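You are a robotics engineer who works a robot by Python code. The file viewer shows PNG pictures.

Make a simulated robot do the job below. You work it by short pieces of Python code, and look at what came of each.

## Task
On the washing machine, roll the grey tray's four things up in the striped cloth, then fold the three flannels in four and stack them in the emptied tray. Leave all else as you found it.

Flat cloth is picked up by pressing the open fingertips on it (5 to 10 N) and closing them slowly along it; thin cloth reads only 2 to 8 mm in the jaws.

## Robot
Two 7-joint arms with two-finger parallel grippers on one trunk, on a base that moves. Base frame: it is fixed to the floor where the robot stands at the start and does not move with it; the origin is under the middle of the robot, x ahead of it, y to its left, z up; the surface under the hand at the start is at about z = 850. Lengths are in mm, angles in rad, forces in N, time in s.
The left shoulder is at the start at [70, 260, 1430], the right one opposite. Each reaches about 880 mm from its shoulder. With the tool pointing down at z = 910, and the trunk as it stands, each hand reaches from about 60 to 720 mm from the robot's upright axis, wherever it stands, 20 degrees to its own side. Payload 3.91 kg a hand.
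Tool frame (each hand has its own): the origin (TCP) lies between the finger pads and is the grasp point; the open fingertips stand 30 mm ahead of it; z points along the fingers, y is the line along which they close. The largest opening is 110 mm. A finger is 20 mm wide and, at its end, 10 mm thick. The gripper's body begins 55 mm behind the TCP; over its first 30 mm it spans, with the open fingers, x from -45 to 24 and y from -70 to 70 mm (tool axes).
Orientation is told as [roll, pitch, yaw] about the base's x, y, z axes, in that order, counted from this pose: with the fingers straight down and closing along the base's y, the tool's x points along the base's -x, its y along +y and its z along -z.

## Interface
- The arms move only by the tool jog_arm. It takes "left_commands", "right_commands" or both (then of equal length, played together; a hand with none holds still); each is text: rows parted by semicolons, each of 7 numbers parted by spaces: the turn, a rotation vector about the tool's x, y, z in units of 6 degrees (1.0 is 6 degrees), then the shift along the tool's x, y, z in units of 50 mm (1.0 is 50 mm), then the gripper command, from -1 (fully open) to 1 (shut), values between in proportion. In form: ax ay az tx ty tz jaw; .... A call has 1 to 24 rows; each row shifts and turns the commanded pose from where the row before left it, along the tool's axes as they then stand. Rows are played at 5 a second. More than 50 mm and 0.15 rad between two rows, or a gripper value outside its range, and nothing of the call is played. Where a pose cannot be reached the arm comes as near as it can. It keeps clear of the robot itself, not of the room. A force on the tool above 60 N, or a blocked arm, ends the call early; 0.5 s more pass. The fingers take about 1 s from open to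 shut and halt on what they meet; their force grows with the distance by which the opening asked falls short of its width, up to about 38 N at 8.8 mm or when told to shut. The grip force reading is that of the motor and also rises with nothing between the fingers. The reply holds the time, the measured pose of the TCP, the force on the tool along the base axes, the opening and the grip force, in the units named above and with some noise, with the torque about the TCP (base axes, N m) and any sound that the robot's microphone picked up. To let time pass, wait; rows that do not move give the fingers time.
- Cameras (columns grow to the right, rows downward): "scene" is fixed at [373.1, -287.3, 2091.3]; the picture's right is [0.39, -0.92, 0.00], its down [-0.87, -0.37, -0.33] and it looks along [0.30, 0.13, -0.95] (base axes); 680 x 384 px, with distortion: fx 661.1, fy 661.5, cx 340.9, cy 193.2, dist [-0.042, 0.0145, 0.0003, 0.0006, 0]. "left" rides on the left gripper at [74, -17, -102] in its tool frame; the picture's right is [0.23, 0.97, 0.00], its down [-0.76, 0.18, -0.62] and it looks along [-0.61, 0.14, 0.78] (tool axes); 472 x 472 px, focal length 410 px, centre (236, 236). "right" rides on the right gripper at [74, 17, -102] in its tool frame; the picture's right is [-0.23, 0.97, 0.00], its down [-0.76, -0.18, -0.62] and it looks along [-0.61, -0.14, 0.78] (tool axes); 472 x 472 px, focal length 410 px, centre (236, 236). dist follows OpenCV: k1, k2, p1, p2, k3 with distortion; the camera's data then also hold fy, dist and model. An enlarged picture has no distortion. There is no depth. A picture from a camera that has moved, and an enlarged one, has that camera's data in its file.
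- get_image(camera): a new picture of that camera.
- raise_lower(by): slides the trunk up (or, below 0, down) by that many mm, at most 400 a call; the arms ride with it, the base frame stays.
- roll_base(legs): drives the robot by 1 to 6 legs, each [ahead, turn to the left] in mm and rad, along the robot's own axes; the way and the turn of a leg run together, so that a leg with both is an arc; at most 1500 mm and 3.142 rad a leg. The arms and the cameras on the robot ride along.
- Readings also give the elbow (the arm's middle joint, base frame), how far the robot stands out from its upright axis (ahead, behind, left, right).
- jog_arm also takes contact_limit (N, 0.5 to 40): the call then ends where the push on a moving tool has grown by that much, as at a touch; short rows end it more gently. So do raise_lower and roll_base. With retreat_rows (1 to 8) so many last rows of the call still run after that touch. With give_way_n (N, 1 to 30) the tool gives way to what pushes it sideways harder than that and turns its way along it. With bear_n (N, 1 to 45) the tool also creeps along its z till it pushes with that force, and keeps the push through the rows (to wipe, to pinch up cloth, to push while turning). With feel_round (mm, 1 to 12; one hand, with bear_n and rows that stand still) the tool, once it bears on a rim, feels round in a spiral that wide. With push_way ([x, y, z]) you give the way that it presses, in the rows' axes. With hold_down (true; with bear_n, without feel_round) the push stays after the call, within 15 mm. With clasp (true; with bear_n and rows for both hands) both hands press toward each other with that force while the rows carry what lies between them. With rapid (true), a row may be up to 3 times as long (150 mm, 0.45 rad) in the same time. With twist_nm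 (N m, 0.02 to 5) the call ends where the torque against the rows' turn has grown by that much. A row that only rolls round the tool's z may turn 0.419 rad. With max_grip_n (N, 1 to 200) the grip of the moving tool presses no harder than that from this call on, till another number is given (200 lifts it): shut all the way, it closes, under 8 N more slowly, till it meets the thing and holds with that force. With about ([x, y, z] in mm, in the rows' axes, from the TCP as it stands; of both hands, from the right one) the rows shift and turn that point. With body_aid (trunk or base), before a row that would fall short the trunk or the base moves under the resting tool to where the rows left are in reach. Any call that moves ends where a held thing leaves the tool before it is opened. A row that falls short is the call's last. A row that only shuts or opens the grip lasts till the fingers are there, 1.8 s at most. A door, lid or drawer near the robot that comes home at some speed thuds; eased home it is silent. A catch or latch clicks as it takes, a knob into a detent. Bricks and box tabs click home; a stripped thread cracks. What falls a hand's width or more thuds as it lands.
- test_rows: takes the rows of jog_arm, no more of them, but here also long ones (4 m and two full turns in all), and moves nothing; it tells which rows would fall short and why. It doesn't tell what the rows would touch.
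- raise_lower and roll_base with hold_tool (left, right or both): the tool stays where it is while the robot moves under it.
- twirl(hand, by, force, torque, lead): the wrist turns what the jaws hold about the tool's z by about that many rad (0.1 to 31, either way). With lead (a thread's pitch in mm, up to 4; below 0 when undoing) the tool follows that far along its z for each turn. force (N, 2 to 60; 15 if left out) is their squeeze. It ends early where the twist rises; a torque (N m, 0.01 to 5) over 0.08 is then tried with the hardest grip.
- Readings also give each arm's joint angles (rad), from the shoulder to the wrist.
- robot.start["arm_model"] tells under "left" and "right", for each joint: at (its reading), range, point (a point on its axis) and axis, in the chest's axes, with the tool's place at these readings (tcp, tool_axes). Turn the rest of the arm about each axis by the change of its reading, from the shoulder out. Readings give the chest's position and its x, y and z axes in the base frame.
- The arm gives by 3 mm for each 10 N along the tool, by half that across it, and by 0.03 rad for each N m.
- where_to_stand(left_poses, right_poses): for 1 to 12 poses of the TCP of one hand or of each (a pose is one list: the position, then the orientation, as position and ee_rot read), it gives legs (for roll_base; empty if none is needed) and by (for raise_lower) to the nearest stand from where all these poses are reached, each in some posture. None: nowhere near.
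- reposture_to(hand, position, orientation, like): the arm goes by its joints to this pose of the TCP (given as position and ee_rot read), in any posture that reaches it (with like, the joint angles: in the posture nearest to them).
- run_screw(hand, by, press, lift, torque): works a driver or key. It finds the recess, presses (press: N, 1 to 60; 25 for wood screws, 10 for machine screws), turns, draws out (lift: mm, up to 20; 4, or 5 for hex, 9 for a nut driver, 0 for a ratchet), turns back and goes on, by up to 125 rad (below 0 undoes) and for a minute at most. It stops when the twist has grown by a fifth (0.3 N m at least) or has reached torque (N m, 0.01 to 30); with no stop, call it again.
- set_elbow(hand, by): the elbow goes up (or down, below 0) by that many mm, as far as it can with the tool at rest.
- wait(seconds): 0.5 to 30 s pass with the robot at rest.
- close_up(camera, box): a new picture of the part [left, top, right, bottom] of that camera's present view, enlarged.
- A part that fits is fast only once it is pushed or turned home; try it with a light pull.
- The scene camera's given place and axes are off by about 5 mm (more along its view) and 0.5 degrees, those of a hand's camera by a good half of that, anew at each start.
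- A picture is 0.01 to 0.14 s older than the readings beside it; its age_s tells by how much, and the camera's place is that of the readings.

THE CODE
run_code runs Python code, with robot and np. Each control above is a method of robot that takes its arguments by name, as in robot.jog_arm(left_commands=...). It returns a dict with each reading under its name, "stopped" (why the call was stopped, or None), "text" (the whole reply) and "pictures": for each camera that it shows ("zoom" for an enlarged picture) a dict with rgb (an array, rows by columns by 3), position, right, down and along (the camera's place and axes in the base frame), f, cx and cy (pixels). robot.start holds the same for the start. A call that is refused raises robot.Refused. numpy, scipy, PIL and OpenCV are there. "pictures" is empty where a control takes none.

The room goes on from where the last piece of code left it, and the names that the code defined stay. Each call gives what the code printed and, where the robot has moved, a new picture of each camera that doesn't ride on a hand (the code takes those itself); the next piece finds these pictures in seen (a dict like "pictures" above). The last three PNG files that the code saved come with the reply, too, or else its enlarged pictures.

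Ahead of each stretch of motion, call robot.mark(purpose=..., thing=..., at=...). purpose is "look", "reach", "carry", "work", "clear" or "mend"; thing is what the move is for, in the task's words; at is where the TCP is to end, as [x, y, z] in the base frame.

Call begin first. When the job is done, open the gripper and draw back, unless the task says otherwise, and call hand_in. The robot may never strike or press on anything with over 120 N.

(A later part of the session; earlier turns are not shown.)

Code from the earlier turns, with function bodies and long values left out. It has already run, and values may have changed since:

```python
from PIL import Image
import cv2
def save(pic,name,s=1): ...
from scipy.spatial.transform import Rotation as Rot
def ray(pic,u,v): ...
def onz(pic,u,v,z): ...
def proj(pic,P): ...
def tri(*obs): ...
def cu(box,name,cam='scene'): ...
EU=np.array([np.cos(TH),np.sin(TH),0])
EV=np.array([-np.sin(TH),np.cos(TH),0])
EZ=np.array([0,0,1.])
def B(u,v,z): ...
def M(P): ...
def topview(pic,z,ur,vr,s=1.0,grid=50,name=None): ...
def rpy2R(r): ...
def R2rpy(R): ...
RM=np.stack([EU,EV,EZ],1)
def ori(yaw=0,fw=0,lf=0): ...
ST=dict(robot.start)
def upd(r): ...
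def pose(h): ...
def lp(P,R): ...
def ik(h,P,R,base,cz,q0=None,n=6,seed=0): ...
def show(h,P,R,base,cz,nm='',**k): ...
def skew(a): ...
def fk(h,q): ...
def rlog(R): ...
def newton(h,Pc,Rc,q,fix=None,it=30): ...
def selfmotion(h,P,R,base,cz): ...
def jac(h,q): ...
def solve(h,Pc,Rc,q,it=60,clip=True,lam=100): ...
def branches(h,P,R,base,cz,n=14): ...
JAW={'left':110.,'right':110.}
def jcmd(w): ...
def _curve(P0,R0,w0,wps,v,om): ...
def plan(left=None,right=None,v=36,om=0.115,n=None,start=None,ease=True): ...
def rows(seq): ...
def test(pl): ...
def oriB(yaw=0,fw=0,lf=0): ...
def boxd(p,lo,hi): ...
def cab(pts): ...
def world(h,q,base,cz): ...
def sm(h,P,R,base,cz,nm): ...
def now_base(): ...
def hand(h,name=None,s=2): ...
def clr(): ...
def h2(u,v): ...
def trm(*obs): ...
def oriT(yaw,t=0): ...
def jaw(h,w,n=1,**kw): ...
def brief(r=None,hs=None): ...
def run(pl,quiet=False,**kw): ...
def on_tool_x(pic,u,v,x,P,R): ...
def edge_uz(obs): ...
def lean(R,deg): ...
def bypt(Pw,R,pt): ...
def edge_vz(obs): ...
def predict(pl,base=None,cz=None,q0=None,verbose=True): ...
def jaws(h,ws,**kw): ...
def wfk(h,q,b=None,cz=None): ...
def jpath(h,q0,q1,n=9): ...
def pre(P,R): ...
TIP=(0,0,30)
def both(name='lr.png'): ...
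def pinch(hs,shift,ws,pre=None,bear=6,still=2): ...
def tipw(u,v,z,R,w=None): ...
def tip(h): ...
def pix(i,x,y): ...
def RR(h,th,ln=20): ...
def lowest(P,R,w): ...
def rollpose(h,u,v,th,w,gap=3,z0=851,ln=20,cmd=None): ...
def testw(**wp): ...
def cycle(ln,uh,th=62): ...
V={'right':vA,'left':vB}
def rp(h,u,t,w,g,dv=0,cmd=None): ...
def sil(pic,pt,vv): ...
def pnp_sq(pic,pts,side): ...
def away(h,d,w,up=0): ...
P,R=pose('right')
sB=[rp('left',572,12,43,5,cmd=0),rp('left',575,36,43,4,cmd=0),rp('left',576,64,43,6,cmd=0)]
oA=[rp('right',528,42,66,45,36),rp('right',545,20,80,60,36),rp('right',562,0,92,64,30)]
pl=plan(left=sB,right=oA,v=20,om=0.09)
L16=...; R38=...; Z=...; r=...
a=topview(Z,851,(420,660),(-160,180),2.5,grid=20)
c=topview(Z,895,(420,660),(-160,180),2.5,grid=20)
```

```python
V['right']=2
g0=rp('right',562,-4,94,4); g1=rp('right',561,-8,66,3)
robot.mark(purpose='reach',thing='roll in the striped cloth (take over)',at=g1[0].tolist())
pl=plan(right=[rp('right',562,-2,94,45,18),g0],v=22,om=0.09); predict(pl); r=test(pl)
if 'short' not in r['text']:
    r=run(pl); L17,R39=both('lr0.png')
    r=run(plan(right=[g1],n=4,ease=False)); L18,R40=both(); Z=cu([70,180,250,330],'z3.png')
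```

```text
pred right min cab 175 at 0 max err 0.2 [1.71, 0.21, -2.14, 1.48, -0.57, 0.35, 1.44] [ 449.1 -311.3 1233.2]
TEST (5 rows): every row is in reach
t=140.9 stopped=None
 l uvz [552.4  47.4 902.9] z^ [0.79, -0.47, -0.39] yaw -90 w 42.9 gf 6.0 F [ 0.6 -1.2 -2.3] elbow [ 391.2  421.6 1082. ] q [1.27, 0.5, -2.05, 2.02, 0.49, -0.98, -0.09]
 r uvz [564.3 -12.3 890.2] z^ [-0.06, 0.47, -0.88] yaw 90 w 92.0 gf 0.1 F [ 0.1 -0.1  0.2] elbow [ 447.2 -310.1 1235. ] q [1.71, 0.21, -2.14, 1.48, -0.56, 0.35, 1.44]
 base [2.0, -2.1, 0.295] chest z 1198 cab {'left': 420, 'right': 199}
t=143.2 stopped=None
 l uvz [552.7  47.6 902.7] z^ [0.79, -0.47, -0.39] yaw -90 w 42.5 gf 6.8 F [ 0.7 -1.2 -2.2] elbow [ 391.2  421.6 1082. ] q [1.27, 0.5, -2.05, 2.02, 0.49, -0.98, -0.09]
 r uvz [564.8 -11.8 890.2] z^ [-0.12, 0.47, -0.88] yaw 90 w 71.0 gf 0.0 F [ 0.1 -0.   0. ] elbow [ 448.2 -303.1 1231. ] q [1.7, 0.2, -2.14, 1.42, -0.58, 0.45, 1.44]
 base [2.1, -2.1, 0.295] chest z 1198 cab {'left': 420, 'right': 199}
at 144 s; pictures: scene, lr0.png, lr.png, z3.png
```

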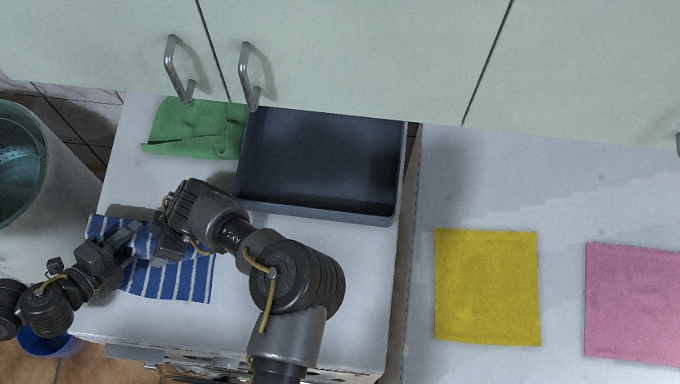

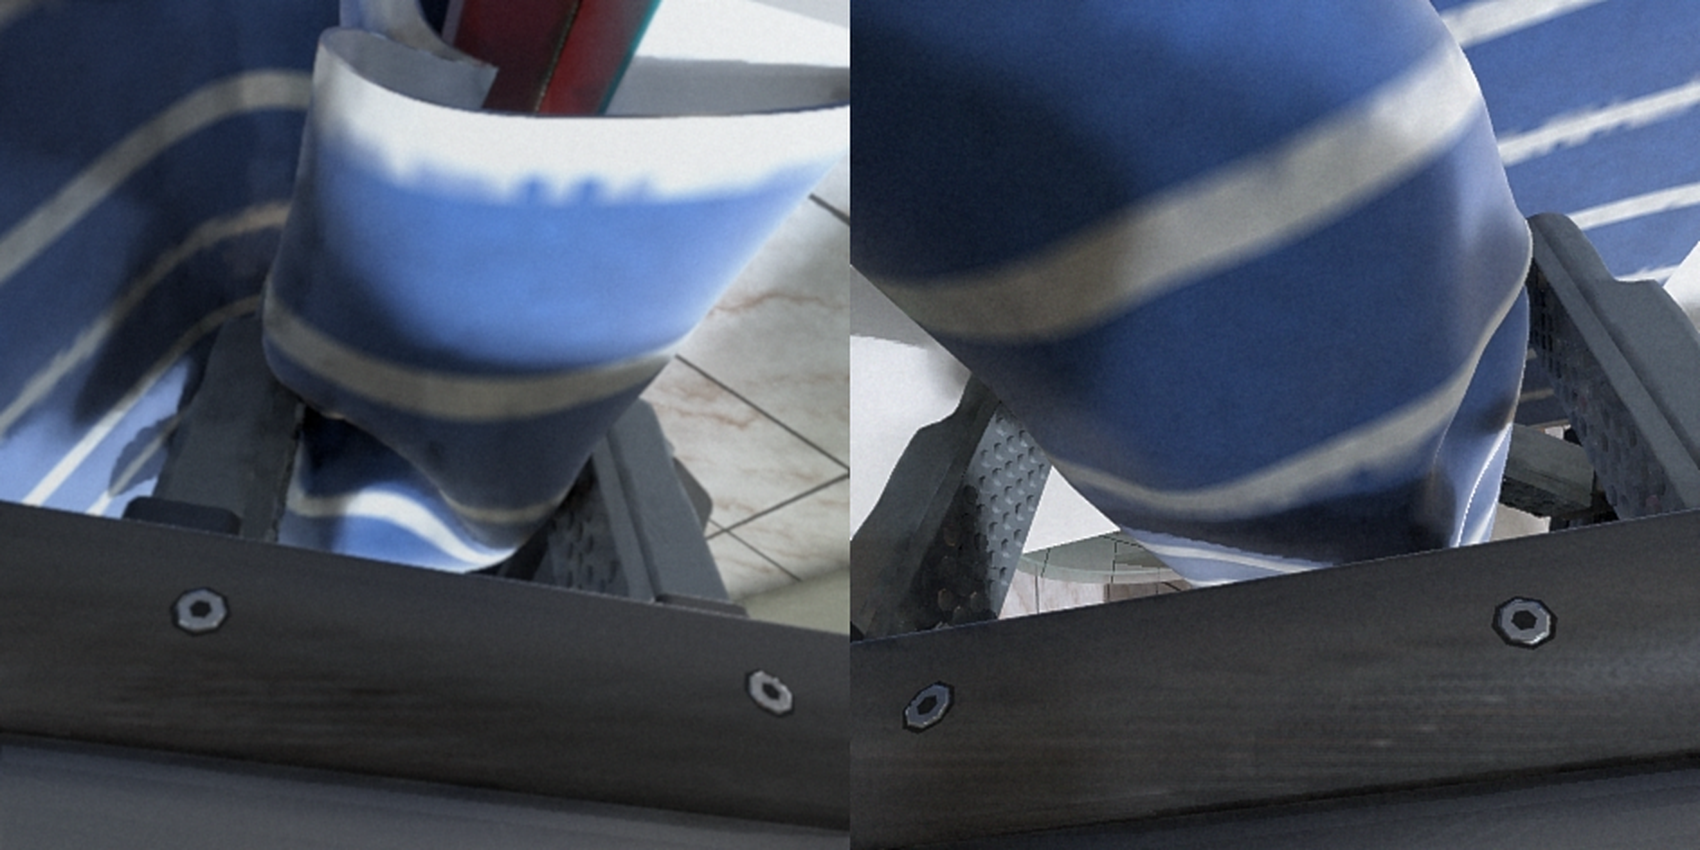

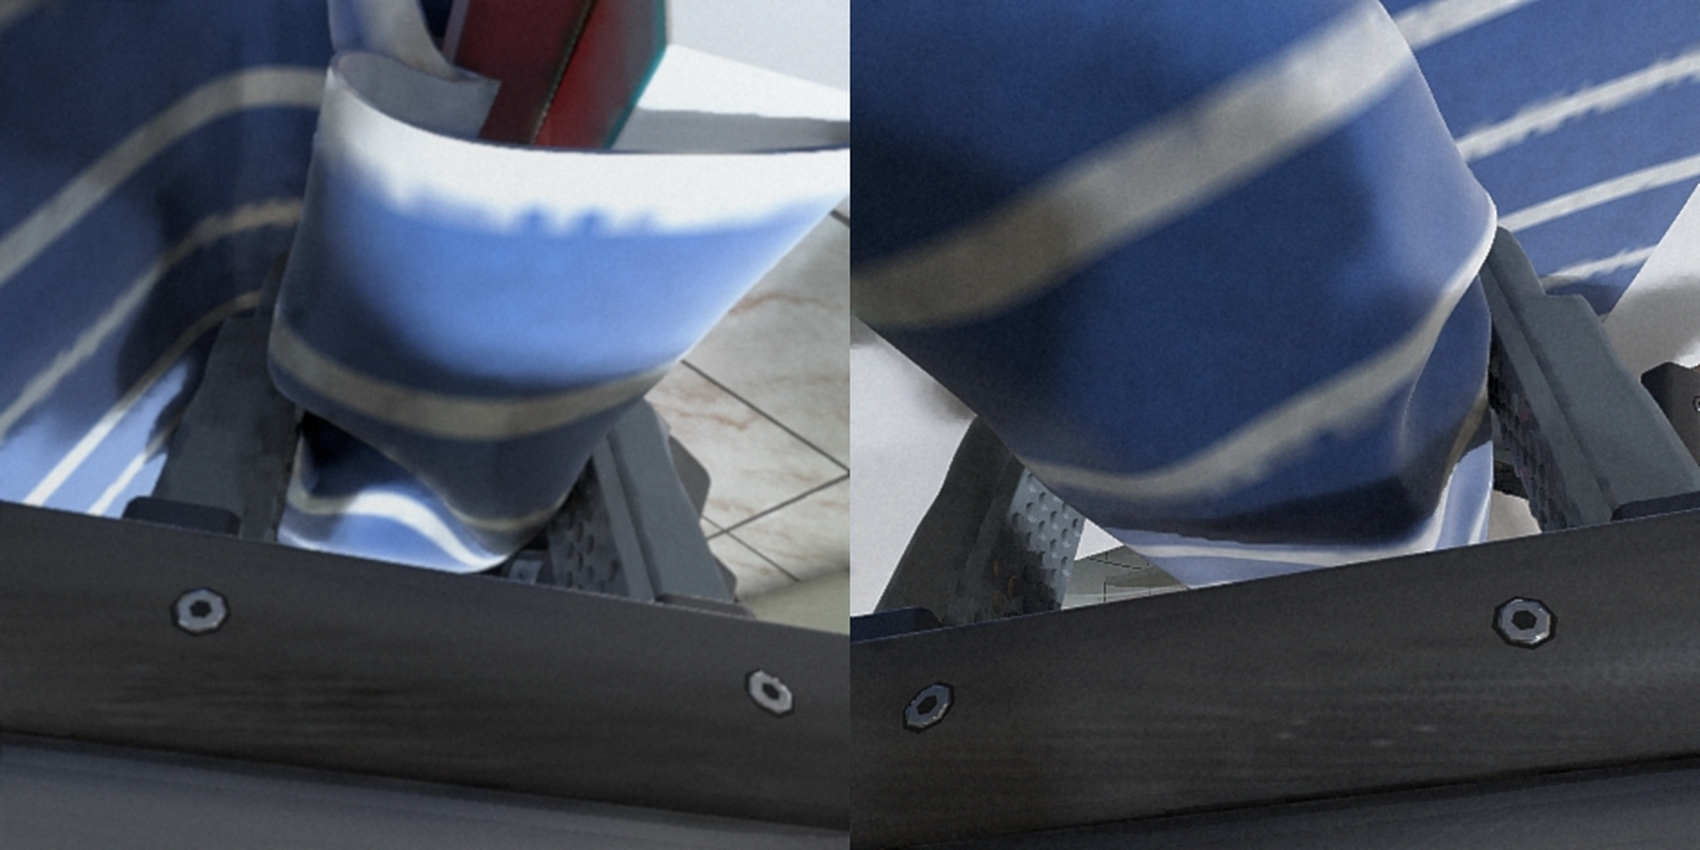

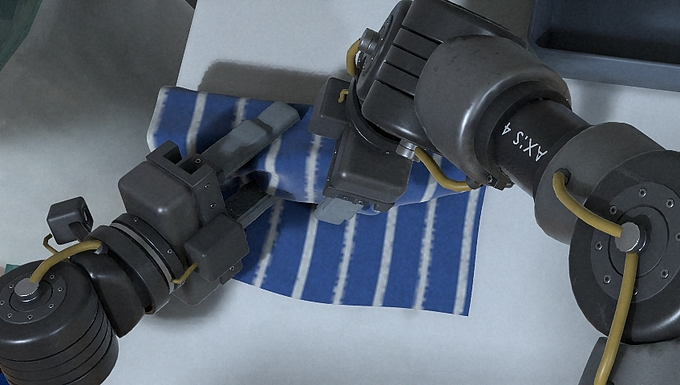

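```python
r=upd(robot.jog_arm(right_commands='0 0 0 0 0 0 %.4f'%jcmd(52),max_grip_n=4)); JAW['right']=52; brief(r)
L19=hand('left','l0.png',1.5)
robot.mark(purpose='clear',thing='roll in the striped cloth (left hand lets go)',at=away('left',55,58)[0].tolist())
P,R=pose('left')
r=run(plan(left=[(P+2*EZ,R,54)],n=2,ease=False),quiet=True)
r=run(plan(left=[away('left',58,56,0)],v=20)); L20,R41=both(); Z=cu([70,180,250,330],'z3.png')
```

```text
t=145.7 stopped=None
 l uvz [552.8  47.7 902.4] z^ [0.79, -0.47, -0.39] yaw -90 w 42.5 gf 5.5 F [ 1.6 -0.4 -2.9] elbow [ 391.2  421.6 1082. ] q [1.27, 0.5, -2.05, 2.02, 0.49, -0.98, -0.09]
 r uvz [565.1 -11.9 890.3] z^ [-0.12, 0.47, -0.87] yaw 90 w 51.5 gf 5.8 F [-1.1 -0.8  1.1] elbow [ 448.2 -303.1 1231. ] q [1.7, 0.2, -2.14, 1.42, -0.58, 0.46, 1.44]
 base [2.1, -2.1, 0.295] chest z 1198 cab {'left': 421, 'right': 198}
t=148.4 stopped=None
 l uvz [506.1  74.7 927.5] z^ [0.79, -0.47, -0.39] yaw -90 w 54.6 gf 0.0 F [ 0.9 -1.  -1.1] elbow [ 370.4  450.5 1070. ] q [1.22, 0.59, -2.06, 2.23, 0.75, -1.06, -0.4]
 r uvz [564.8 -12.4 890.1] z^ [-0.12, 0.47, -0.87] yaw 90 w 52.3 gf 0.2 F [ 0.1 -0.   0.7] elbow [ 448. -304. 1231.] q [1.7, 0.2, -2.14, 1.41, -0.58, 0.46, 1.44]
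 base [2.1, -2.1, 0.295] chest z 1199 cab {'left': 433, 'right': 198}
at 149 s; pictures: scene, l0.png, lr.png, z3.png
```

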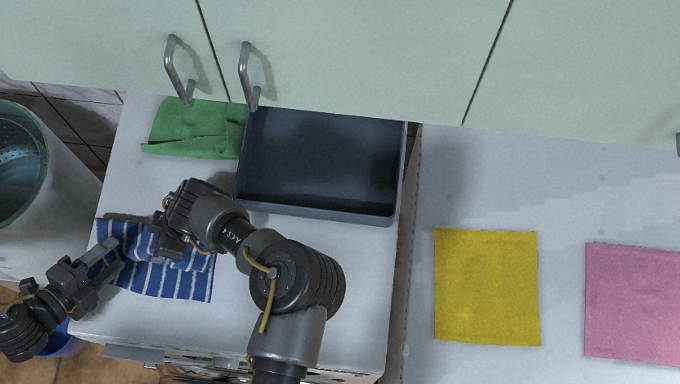

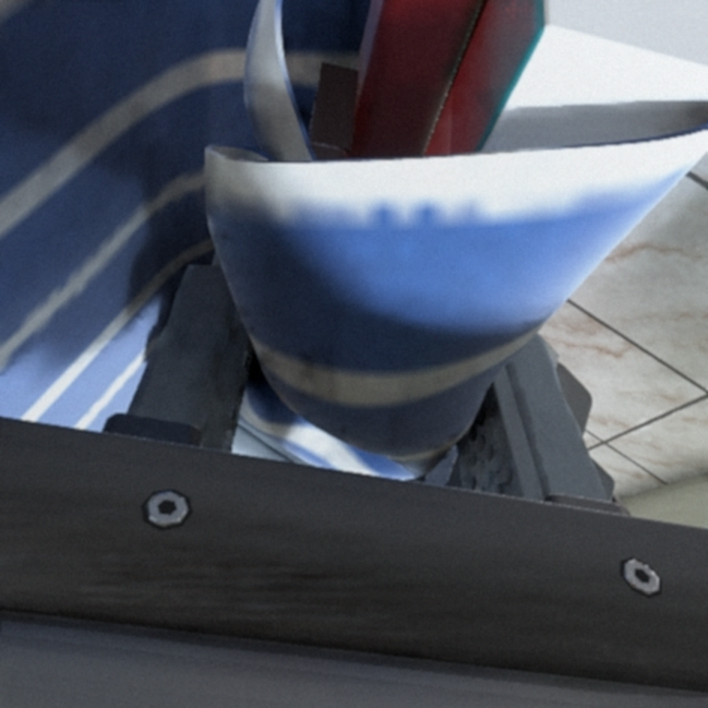

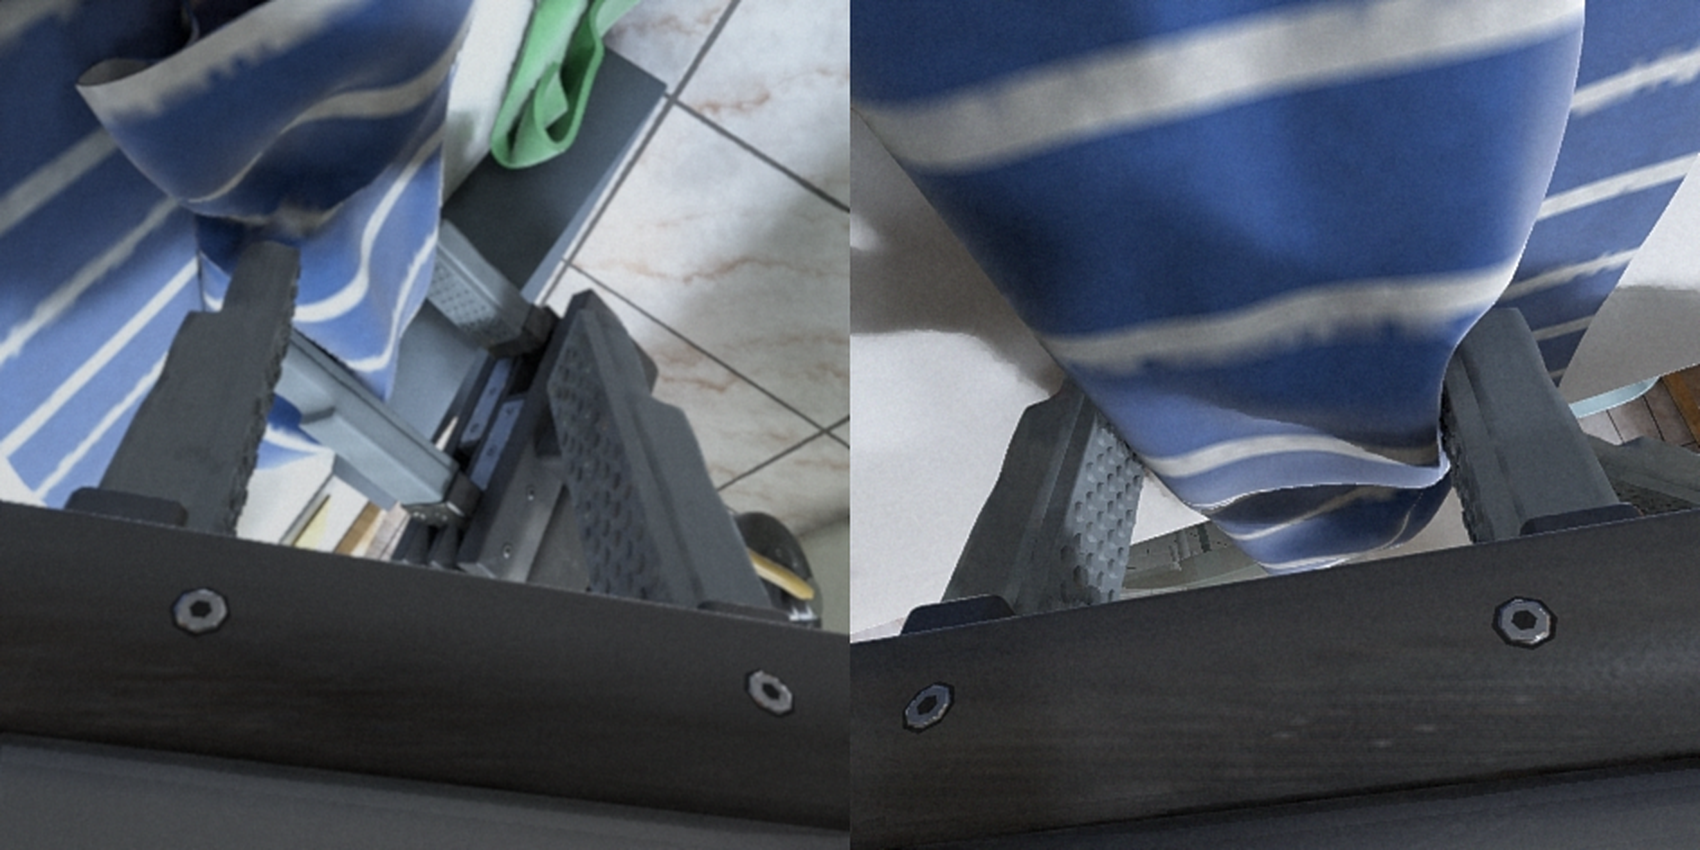

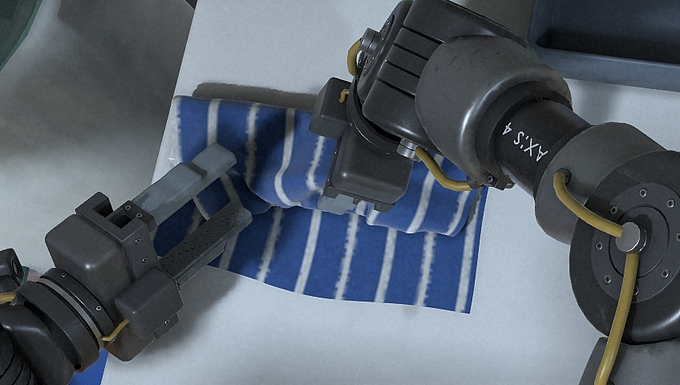

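```python
BOX={'machine':((377,-450,0),(975,147,850)),'counter':((365,-1700,0),(975,-478,872)),'wall':((950,-3000,0),(2000,3000,3000))}
TRAYW={'tn':((648,-440,850),(653,-135,925)),'tl':((648,-140,850),(912,-135,925)),'tr':((648,-440,850),(912,-435,925)),'tf':((907,-440,850),(912,-135,925))}
def handpts(h,w):
    s=-1 if h=='left' else 1
    fg=[(x,k*y,z) for x in(-10,10) for k in(1,-1) for z in np.linspace(-55,0,7) for y in (w/2,w/2+15)]+[(x,k*y,z) for x in(-8,8) for k in(1,-1) for z in (8,16,23,29.5) for y in (w/2,w/2+9.5)]
    bd=[(x,y,z) for x in(-45,-22,0,24) for y in np.linspace(-70,70,21) for z in(-55,-70,-85)]
    cm=[(74+x,s*17+y,-102+z) for x in(-18,0,18) for y in(-18,0,18) for z in(-22,0,12)]
    wr=[(48*np.cos(a),48*np.sin(a),z) for a in np.linspace(0,6.28,12) for z in(-120,-160,-200,-230)]
    return {'finger':np.array(fg,float),'body':np.array(bd,float),'cam':np.array(cm,float),'wrist':np.array(wr,float)}
def room(pl,wv=None):
    for h,seq in pl.items():
        best={}
        dense=[]
        for a,c in zip(seq[:-1],seq[1:]):
            for f in (0,.25,.5,.75): dense.append((a[0]+(c[0]-a[0])*f,Rot.from_rotvec(f*rlog(c[1]@a[1].T)).as_matrix()@a[1],a[2]+(c[2]-a[2])*f))
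        dense.append(seq[-1])
        for i,(P,R,w) in enumerate(dense):
            for nm,X in handpts(h,wv or max(w,2)).items():
                Xm=(P+X@R.T)@RM
                for bn,(lo,hi) in {**BOX,**TRAYW}.items():
                    d=boxd(Xm,lo,hi).min()
                    if d<best.get((nm,bn),(15,))[0]: best[(nm,bn)]=(d,i/4)
        print('room',h,{k:(round(v[0],1),v[1]) for k,v in best.items()})
def side(u,v,z,ln,th=0,w=None): R=RR('left',th,ln); return (bypt(B(u,v,z),R,TIP),R,w)
robot.mark(purpose='mend',thing='things in the roll: push them back to its middle',at=side(565,85,872,75)[0].tolist())
pl=plan(left=[side(525,120,938,42,40,40),side(555,178,905,65,12,14),side(565,172,876,75,0,12)],v=30); predict(pl); room(pl); r=test(pl)
if 'short' not in r['text']:
    r=run(pl); L21=hand('left','l.png'); Z=cu([70,180,250,330],'z3.png')
```

```text
pred left min cab 376 at 5 max err 0.1 [1.33, 0.76, -2.07, 1.34, 0.21, 0.91, 1.17] [ 345.4  504.2 1115.8]
room left {}
TEST (14 rows): every row is in reach
t=152.5 stopped=None
 l uvz [565.7 201.1 883.5] z^ [-0.01, -0.97, -0.25] yaw -90 w 13.3 gf 0.0 F [ 1.  -0.8 -0.3] elbow [ 341.  507. 1108.] q [1.3, 0.77, -1.97, 1.34, 0.09, 0.92, 1.1]
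 r uvz [565.  -12.  890.3] z^ [-0.12, 0.47, -0.87] yaw 90 w 52.3 gf 0.1 F [-0.1  0.2  0.4] elbow [ 448.2 -303.1 1231. ] q [1.7, 0.2, -2.14, 1.41, -0.58, 0.46, 1.44]
 base [2.0, -2.1, 0.295] chest z 1199 cab {'left': 478, 'right': 198}
at 152 s; pictures: scene, l.png, z3.png
```

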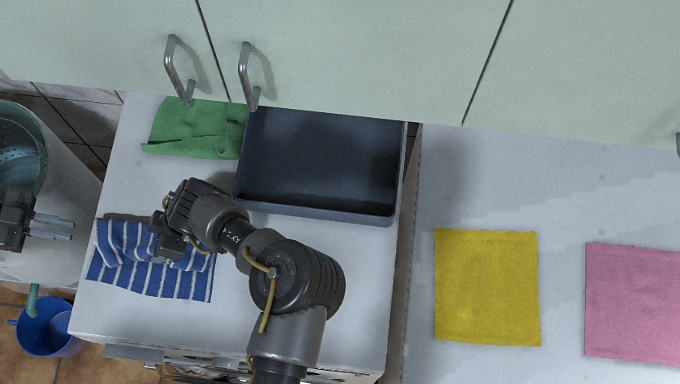

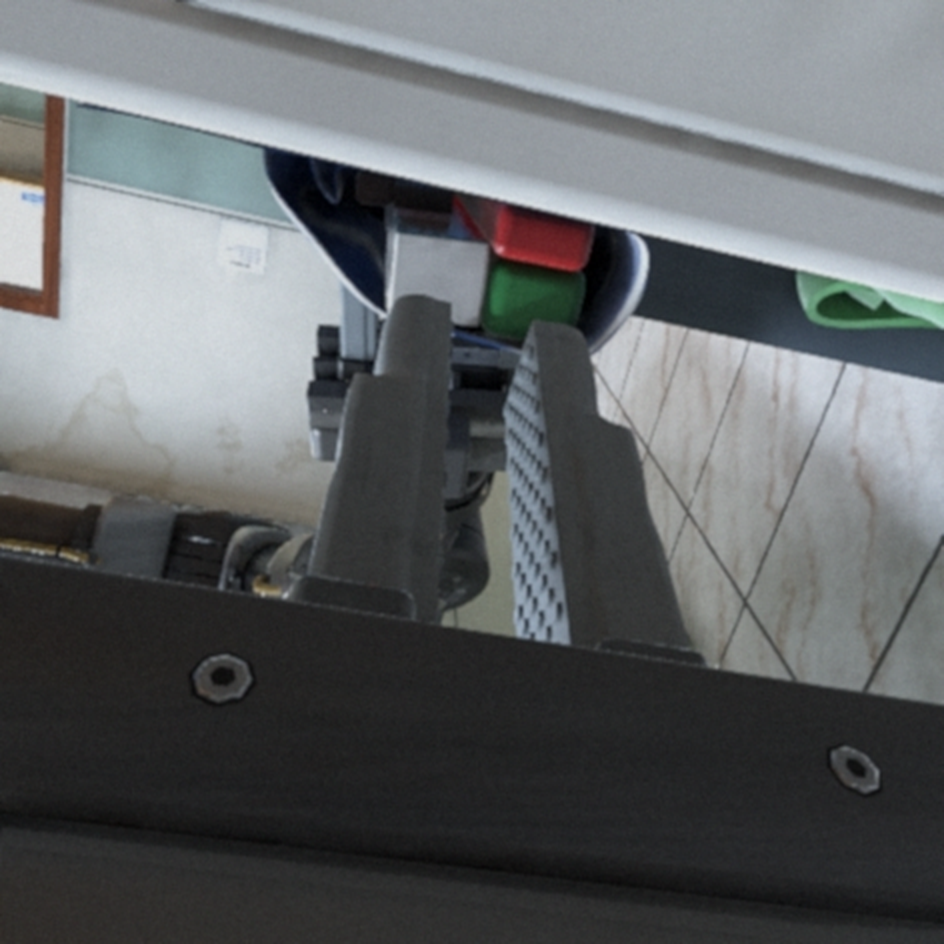

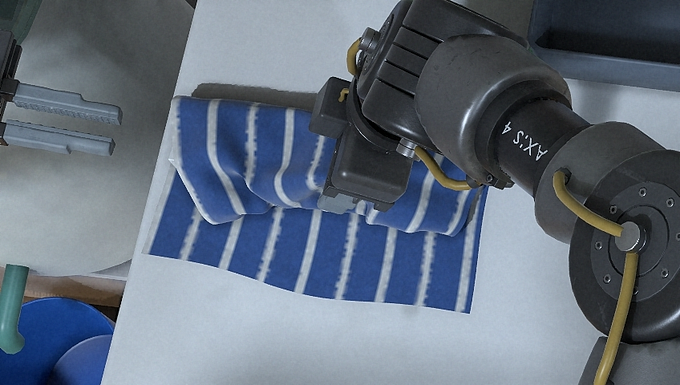

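```python
def endview(pic,v,ur,zr,s=6,grid=10,gam=0.7):
    us=np.arange(ur[0],ur[1],1/s); zs=np.arange(zr[1],zr[0],-1/s); Zz,U=np.meshgrid(zs,us,indexing='ij')
    P=U[...,None]*EU+v*EV+Zz[...,None]*EZ; uv=proj(pic,P.reshape(-1,3)).reshape(len(zs),len(us),2).astype(np.float32)
    im=cv2.remap((255*(pic['rgb']/255.)**gam).astype(np.uint8),uv[...,0],uv[...,1],cv2.INTER_CUBIC); ov=im.copy()
    for u in range(int(np.ceil(ur[0]/grid))*grid,int(ur[1]),grid): x=int((u-ur[0])*s); cv2.line(ov,(x,0),(x,im.shape[0]),(255,255,0),1); [cv2.putText(a,str(u),(x+2,12),0,0.4,(255,60,60),1) for a in(im,ov)]
    for z in range(int(np.ceil(zr[0]/grid))*grid,int(zr[1]),grid): y=int((zr[1]-z)*s); cv2.line(ov,(0,y),(im.shape[1],y),(255,255,0),1); [cv2.putText(a,str(z),(2,y-2),0,0.4,(255,60,60),1) for a in(im,ov)]
    return cv2.addWeighted(im,0.8,ov,0.2,0)
Za=cu([110,50,350,210],'z1.png','left')
Image.fromarray(endview(Za,128,(500,640),(840,915),8)).save('t1.png')
topview(Z,875,(420,660),(-160,180),3,grid=20,name='t2.png'); print(M(L21['position']))
```

```text
[549.  318.6 838.5]
at 152 s; pictures: z1.png, t1.png, t2.png
```

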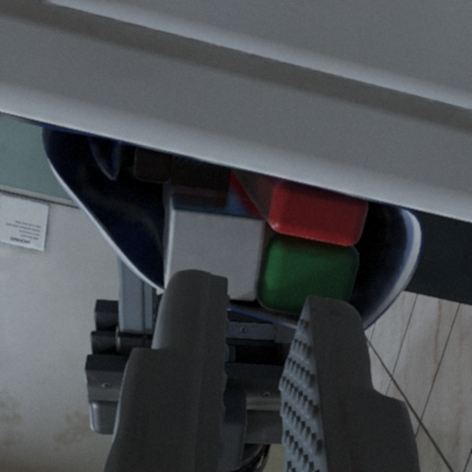

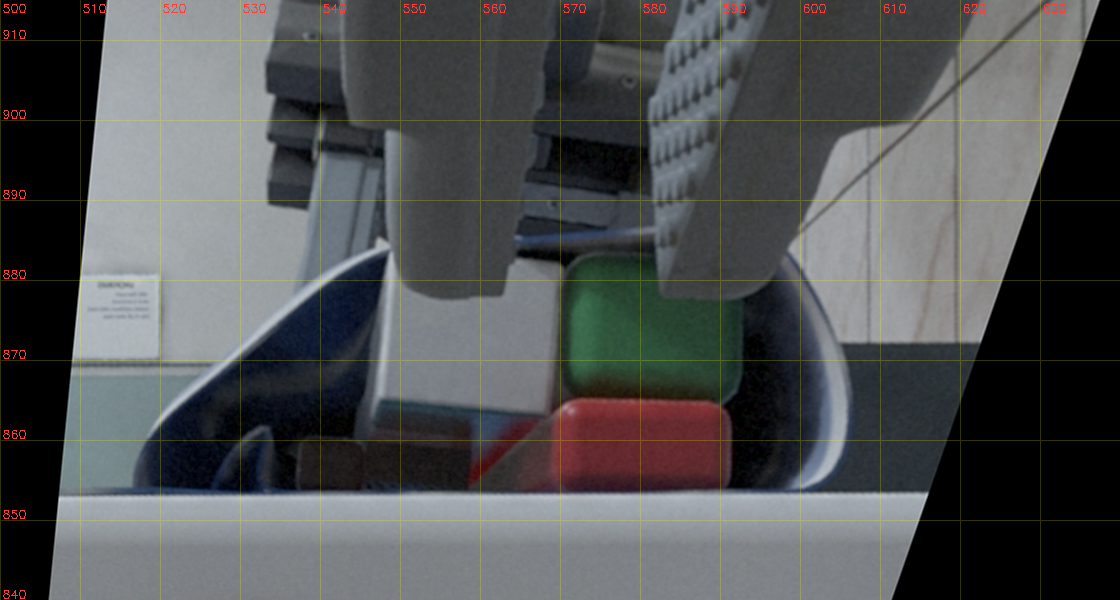

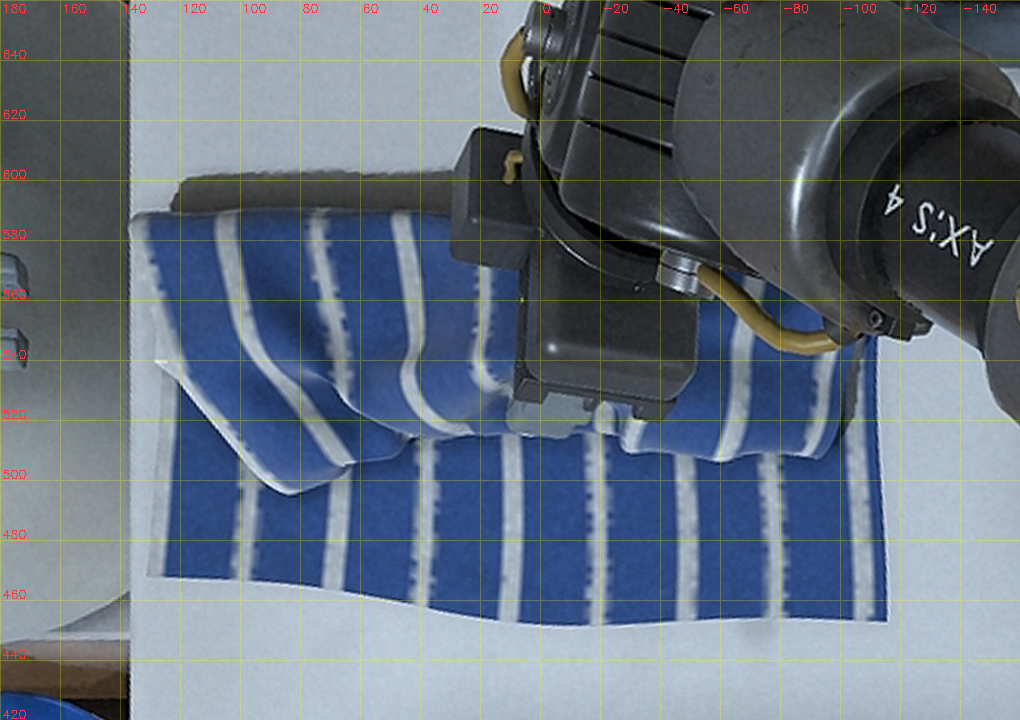

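```python
pl=plan(left=[side(569,140,867,80,0,12)],v=20); room(pl); r=run(pl,quiet=True)
pl=plan(left=[side(568,93,866.5,80,0,12)],v=5,ease=False); room(pl); r=run(pl,contact_limit=5)
L22=hand('left','l.png'); R42=hand('right','r.png'); Z=cu([70,180,250,330],'z3.png')
```

```text
room left {('finger', 'machine'): (np.float64(9.2), 4.0)}
room left {('finger', 'machine'): (np.float64(8.6), 0.0)}
t=156.1 stopped=None
 l uvz [567.9 122.3 871.7] z^ [0.0, -0.99, -0.17] yaw -90 w 12.1 gf 0.2 F [ 1.2 -0.6 -0.6] elbow [ 357.7  467.8 1070. ] q [1.18, 0.65, -1.87, 1.32, 0.13, 0.83, 1.11]
 r uvz [564.9 -12.2 890.4] z^ [-0.12, 0.47, -0.87] yaw 90 w 52.3 gf 0.1 F [0.  0.1 0.7] elbow [ 448.2 -303.1 1231. ] q [1.7, 0.2, -2.14, 1.41, -0.58, 0.46, 1.44]
 base [2.1, -2.1, 0.295] chest z 1199 cab {'left': 464, 'right': 198}
at 156 s; pictures: scene, l.png, r.png, z3.png
```

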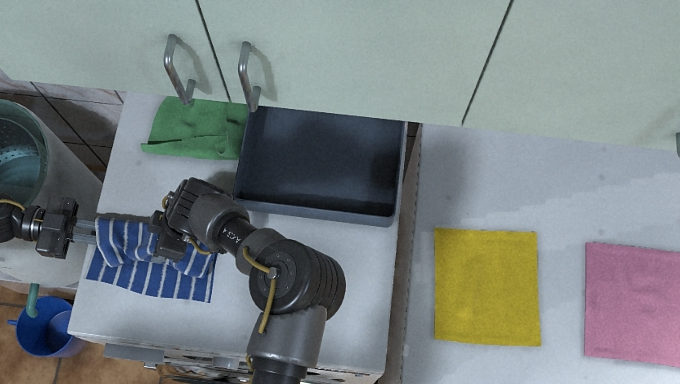

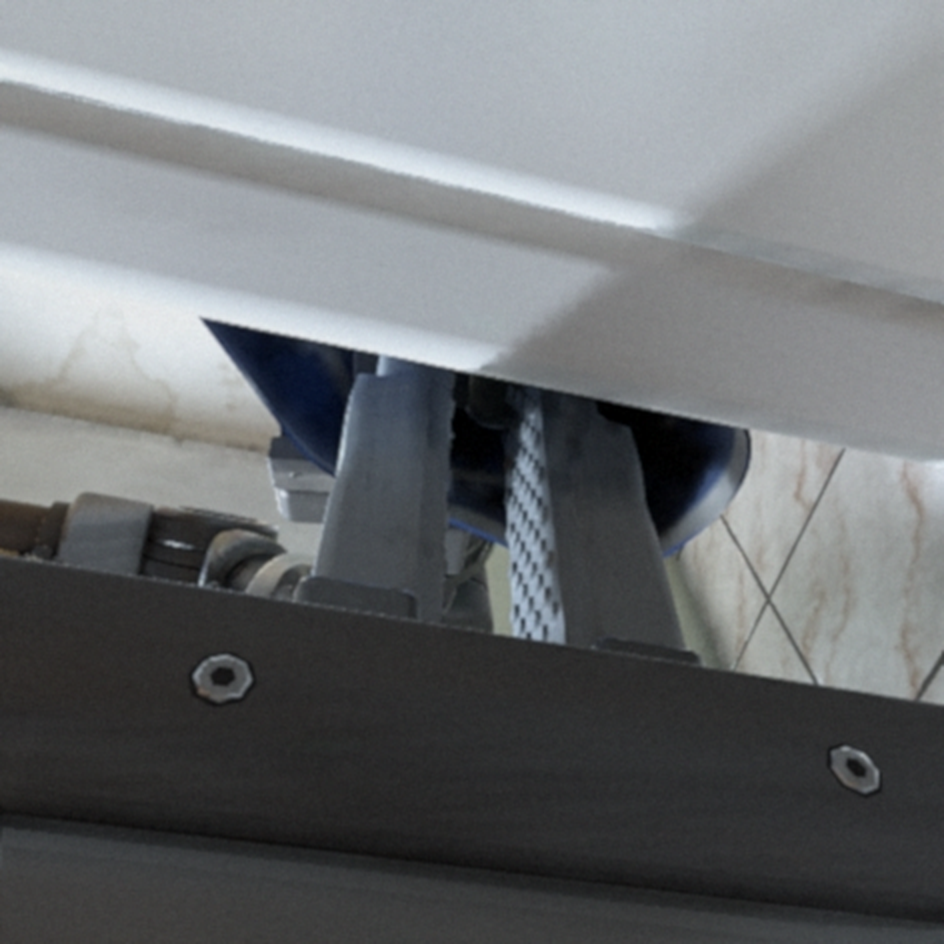

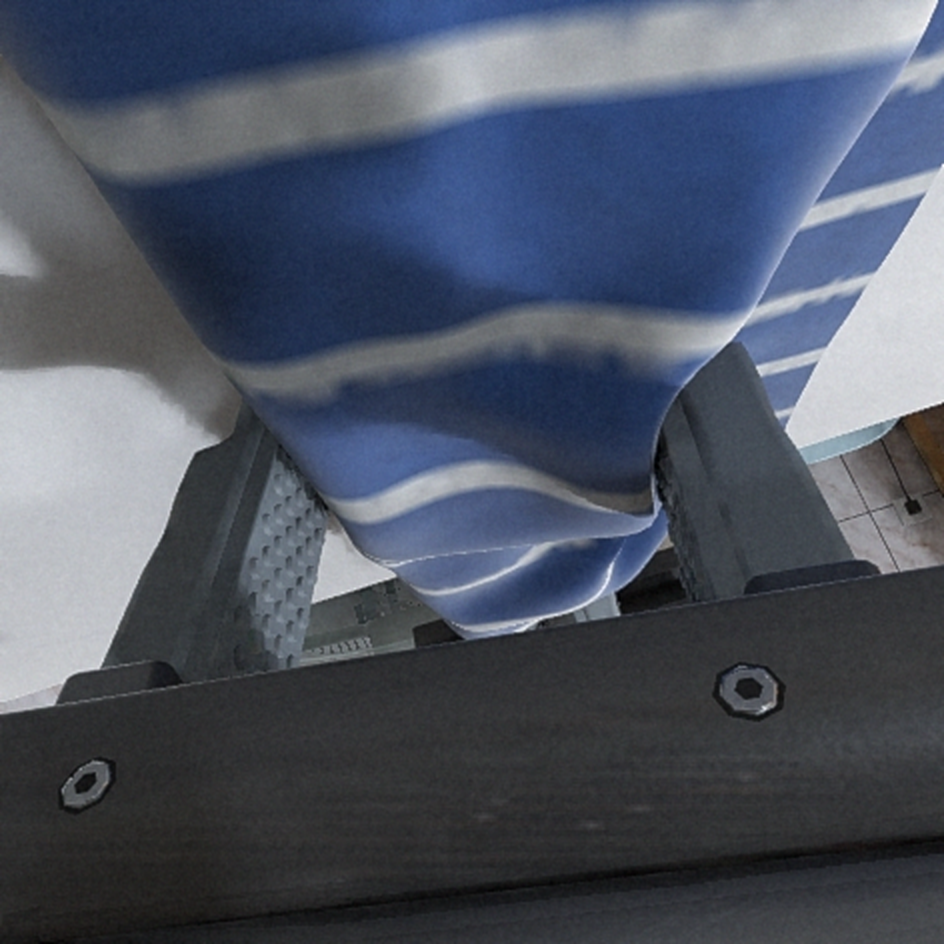

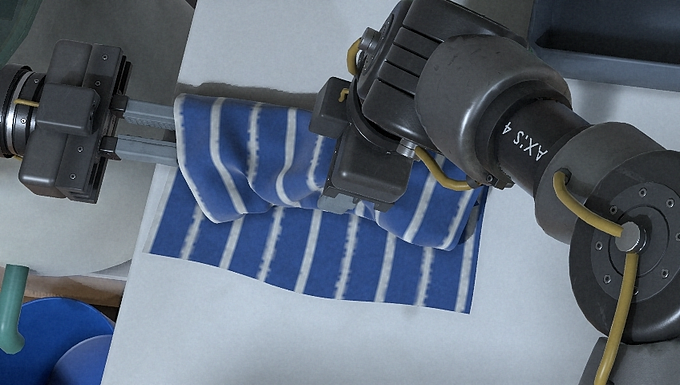

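```python
robot.mark(purpose='clear',thing='left end of the roll',at=side(566,160,884,72)[0].tolist())
pl=plan(left=[side(568,135,868,80,0,12),side(566,160,886,74,0,40)],v=22); room(pl); r=run(pl)
L23=hand('left','l.png'); Za=cu([110,20,350,200],'z1.png','left')
Image.fromarray(endview(Za,93,(500,640),(840,915),8,gam=0.5)).save('t1.png')
```

```text
room left {('finger', 'machine'): (np.float64(8.8), 0.0)}
t=157.5 stopped=None
 l uvz [566.  189.3 894.1] z^ [0.01, -0.96, -0.28] yaw -90 w 40.2 gf 0.1 F [ 1.2 -1.  -0.4] elbow [ 344.4  508.1 1119. ] q [1.34, 0.78, -2.0, 1.4, 0.09, 0.85, 1.13]
 r uvz [564.9 -12.2 890.3] z^ [-0.12, 0.47, -0.87] yaw 90 w 52.3 gf 0.5 F [-0.3  0.1  0.4] elbow [ 448. -304. 1230.] q [1.7, 0.2, -2.14, 1.41, -0.58, 0.46, 1.44]
 base [2.0, -2.1, 0.295] chest z 1198 cab {'left': 459, 'right': 199}
at 158 s; pictures: scene, l.png, z1.png, t1.png
```

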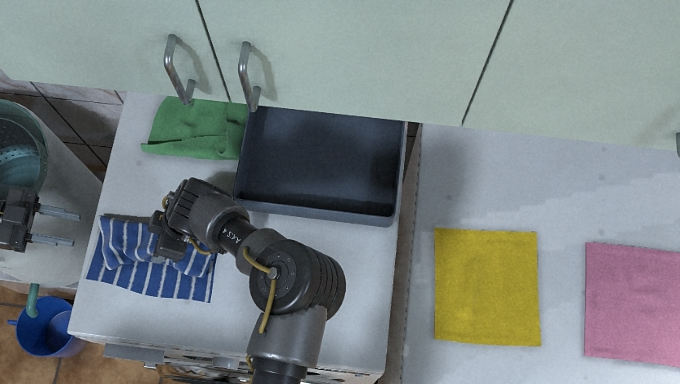

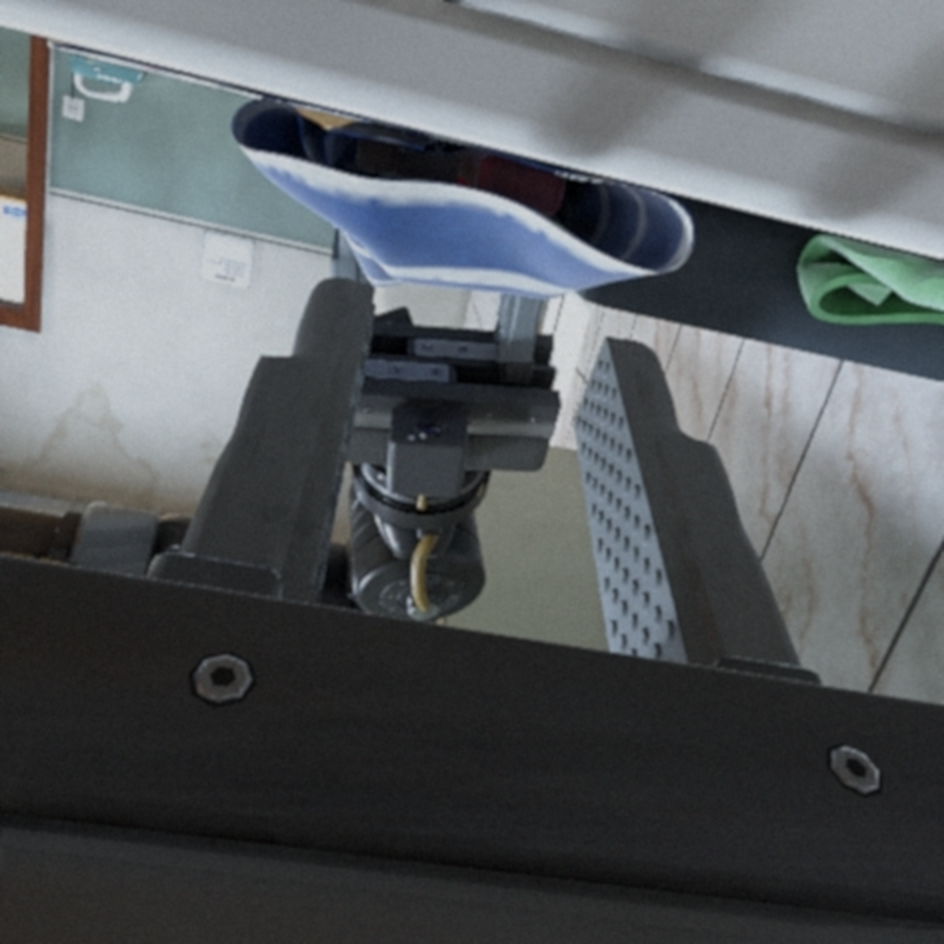

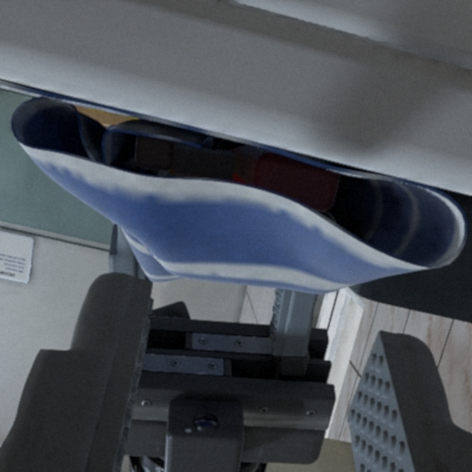

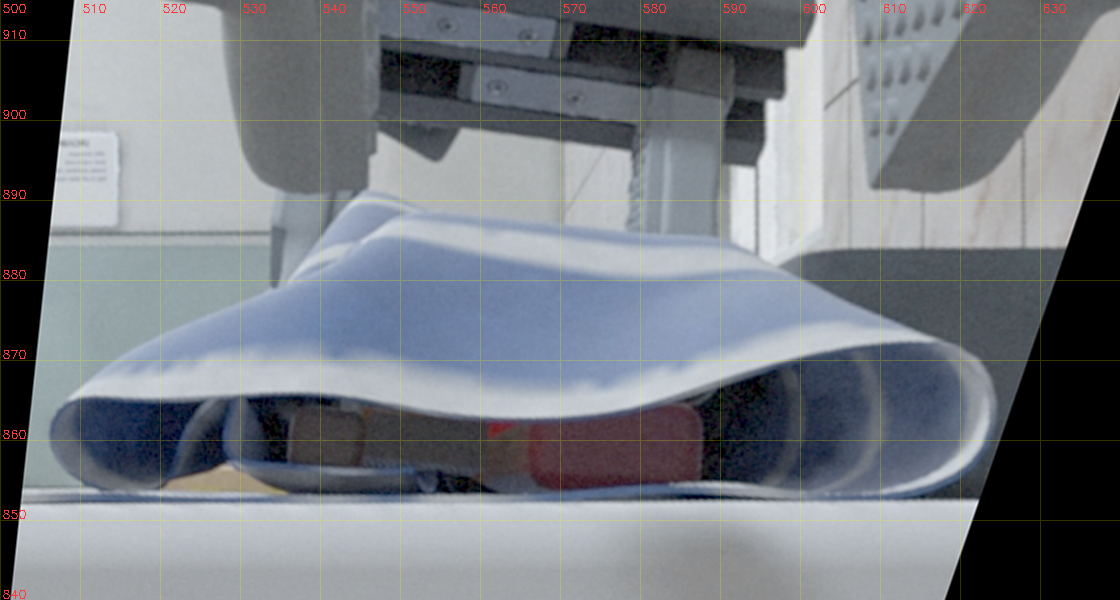

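```python
r=upd(robot.jog_arm(right_commands='0 0 0 0 0 0 1',max_grip_n=5)); JAW['right']=0; brief(r)
wA=ST['right_grip_width']; V['left']=48
sA=[rp('right',563,8,wA,4,cmd=0),rp('right',569,36,wA,4,cmd=0),rp('right',575,66,wA,6,cmd=0)]
robot.mark(purpose='work',thing='roll the things up in the striped cloth',at=sA[-1][0].tolist())
pl=plan(right=sA,left=[side(565,160,915,58,0,70),side(563,125,930,42,-4,88),rp('left',562,-8,92,68,32)],v=22,om=0.1)
predict(pl); room(pl,wv=50); r=test(pl)
if 'short' not in r['text']:
    r=run(pl); L24,R43=both(); Z=cu([70,180,250,330],'z3.png')
```

```text
t=158.6 stopped=None
 l uvz [566.1 189.4 894.3] z^ [0.0, -0.96, -0.28] yaw -90 w 40.2 gf 0.0 F [ 1.2 -0.9 -0.4] elbow [ 344.4  508.1 1119. ] q [1.34, 0.77, -2.0, 1.4, 0.09, 0.86, 1.13]
 r uvz [565.4 -11.8 890.6] z^ [-0.12, 0.47, -0.87] yaw 90 w 48.4 gf 4.1 F [-0.3  0.1  1. ] elbow [ 448.2 -303.1 1230. ] q [1.7, 0.2, -2.14, 1.41, -0.59, 0.46, 1.44]
 base [2.1, -2.1, 0.295] chest z 1198 cab {'left': 459, 'right': 198}
pred left min cab 185 at 15 max err 0.3 [1.88, 0.35, -2.21, 1.55, -0.57, 0.57, 1.41] [ 419.3  368.3 1290.8]
pred right min cab 199 at 0 max err 0.2 [1.56, 0.2, -2.55, 1.99, 0.82, -1.13, 0.15] [ 449.1 -314.  1166.4]
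room left {}
room right {('finger', 'machine'): (np.float64(3.3), 5.75), ('body', 'machine'): (np.float64(6.0), 15.0)}
TEST (15 rows): every row is in reach
t=162.2 stopped=None
 l uvz [565.5  94.2 956.5] z^ [-0.12, -0.47, -0.88] yaw -90 w 92.0 gf 0.0 F [ 0.5 -0.3  0.3] elbow [ 419.5  368.6 1290. ] q [1.88, 0.35, -2.21, 1.54, -0.57, 0.57, 1.41]
 r uvz [550.8 -13.  903.7] z^ [0.8, 0.47, -0.36] yaw 91 w 48.0 gf 3.6 F [-0.2  0.4 -0.8] elbow [ 422.4 -370.6 1101. ] q [1.35, 0.37, -2.22, 1.99, 0.7, -1.06, -0.11]
 base [2.1, -2.1, 0.295] chest z 1198 cab {'left': 185, 'right': 312}
at 163 s; pictures: scene, lr.png, z3.png
```

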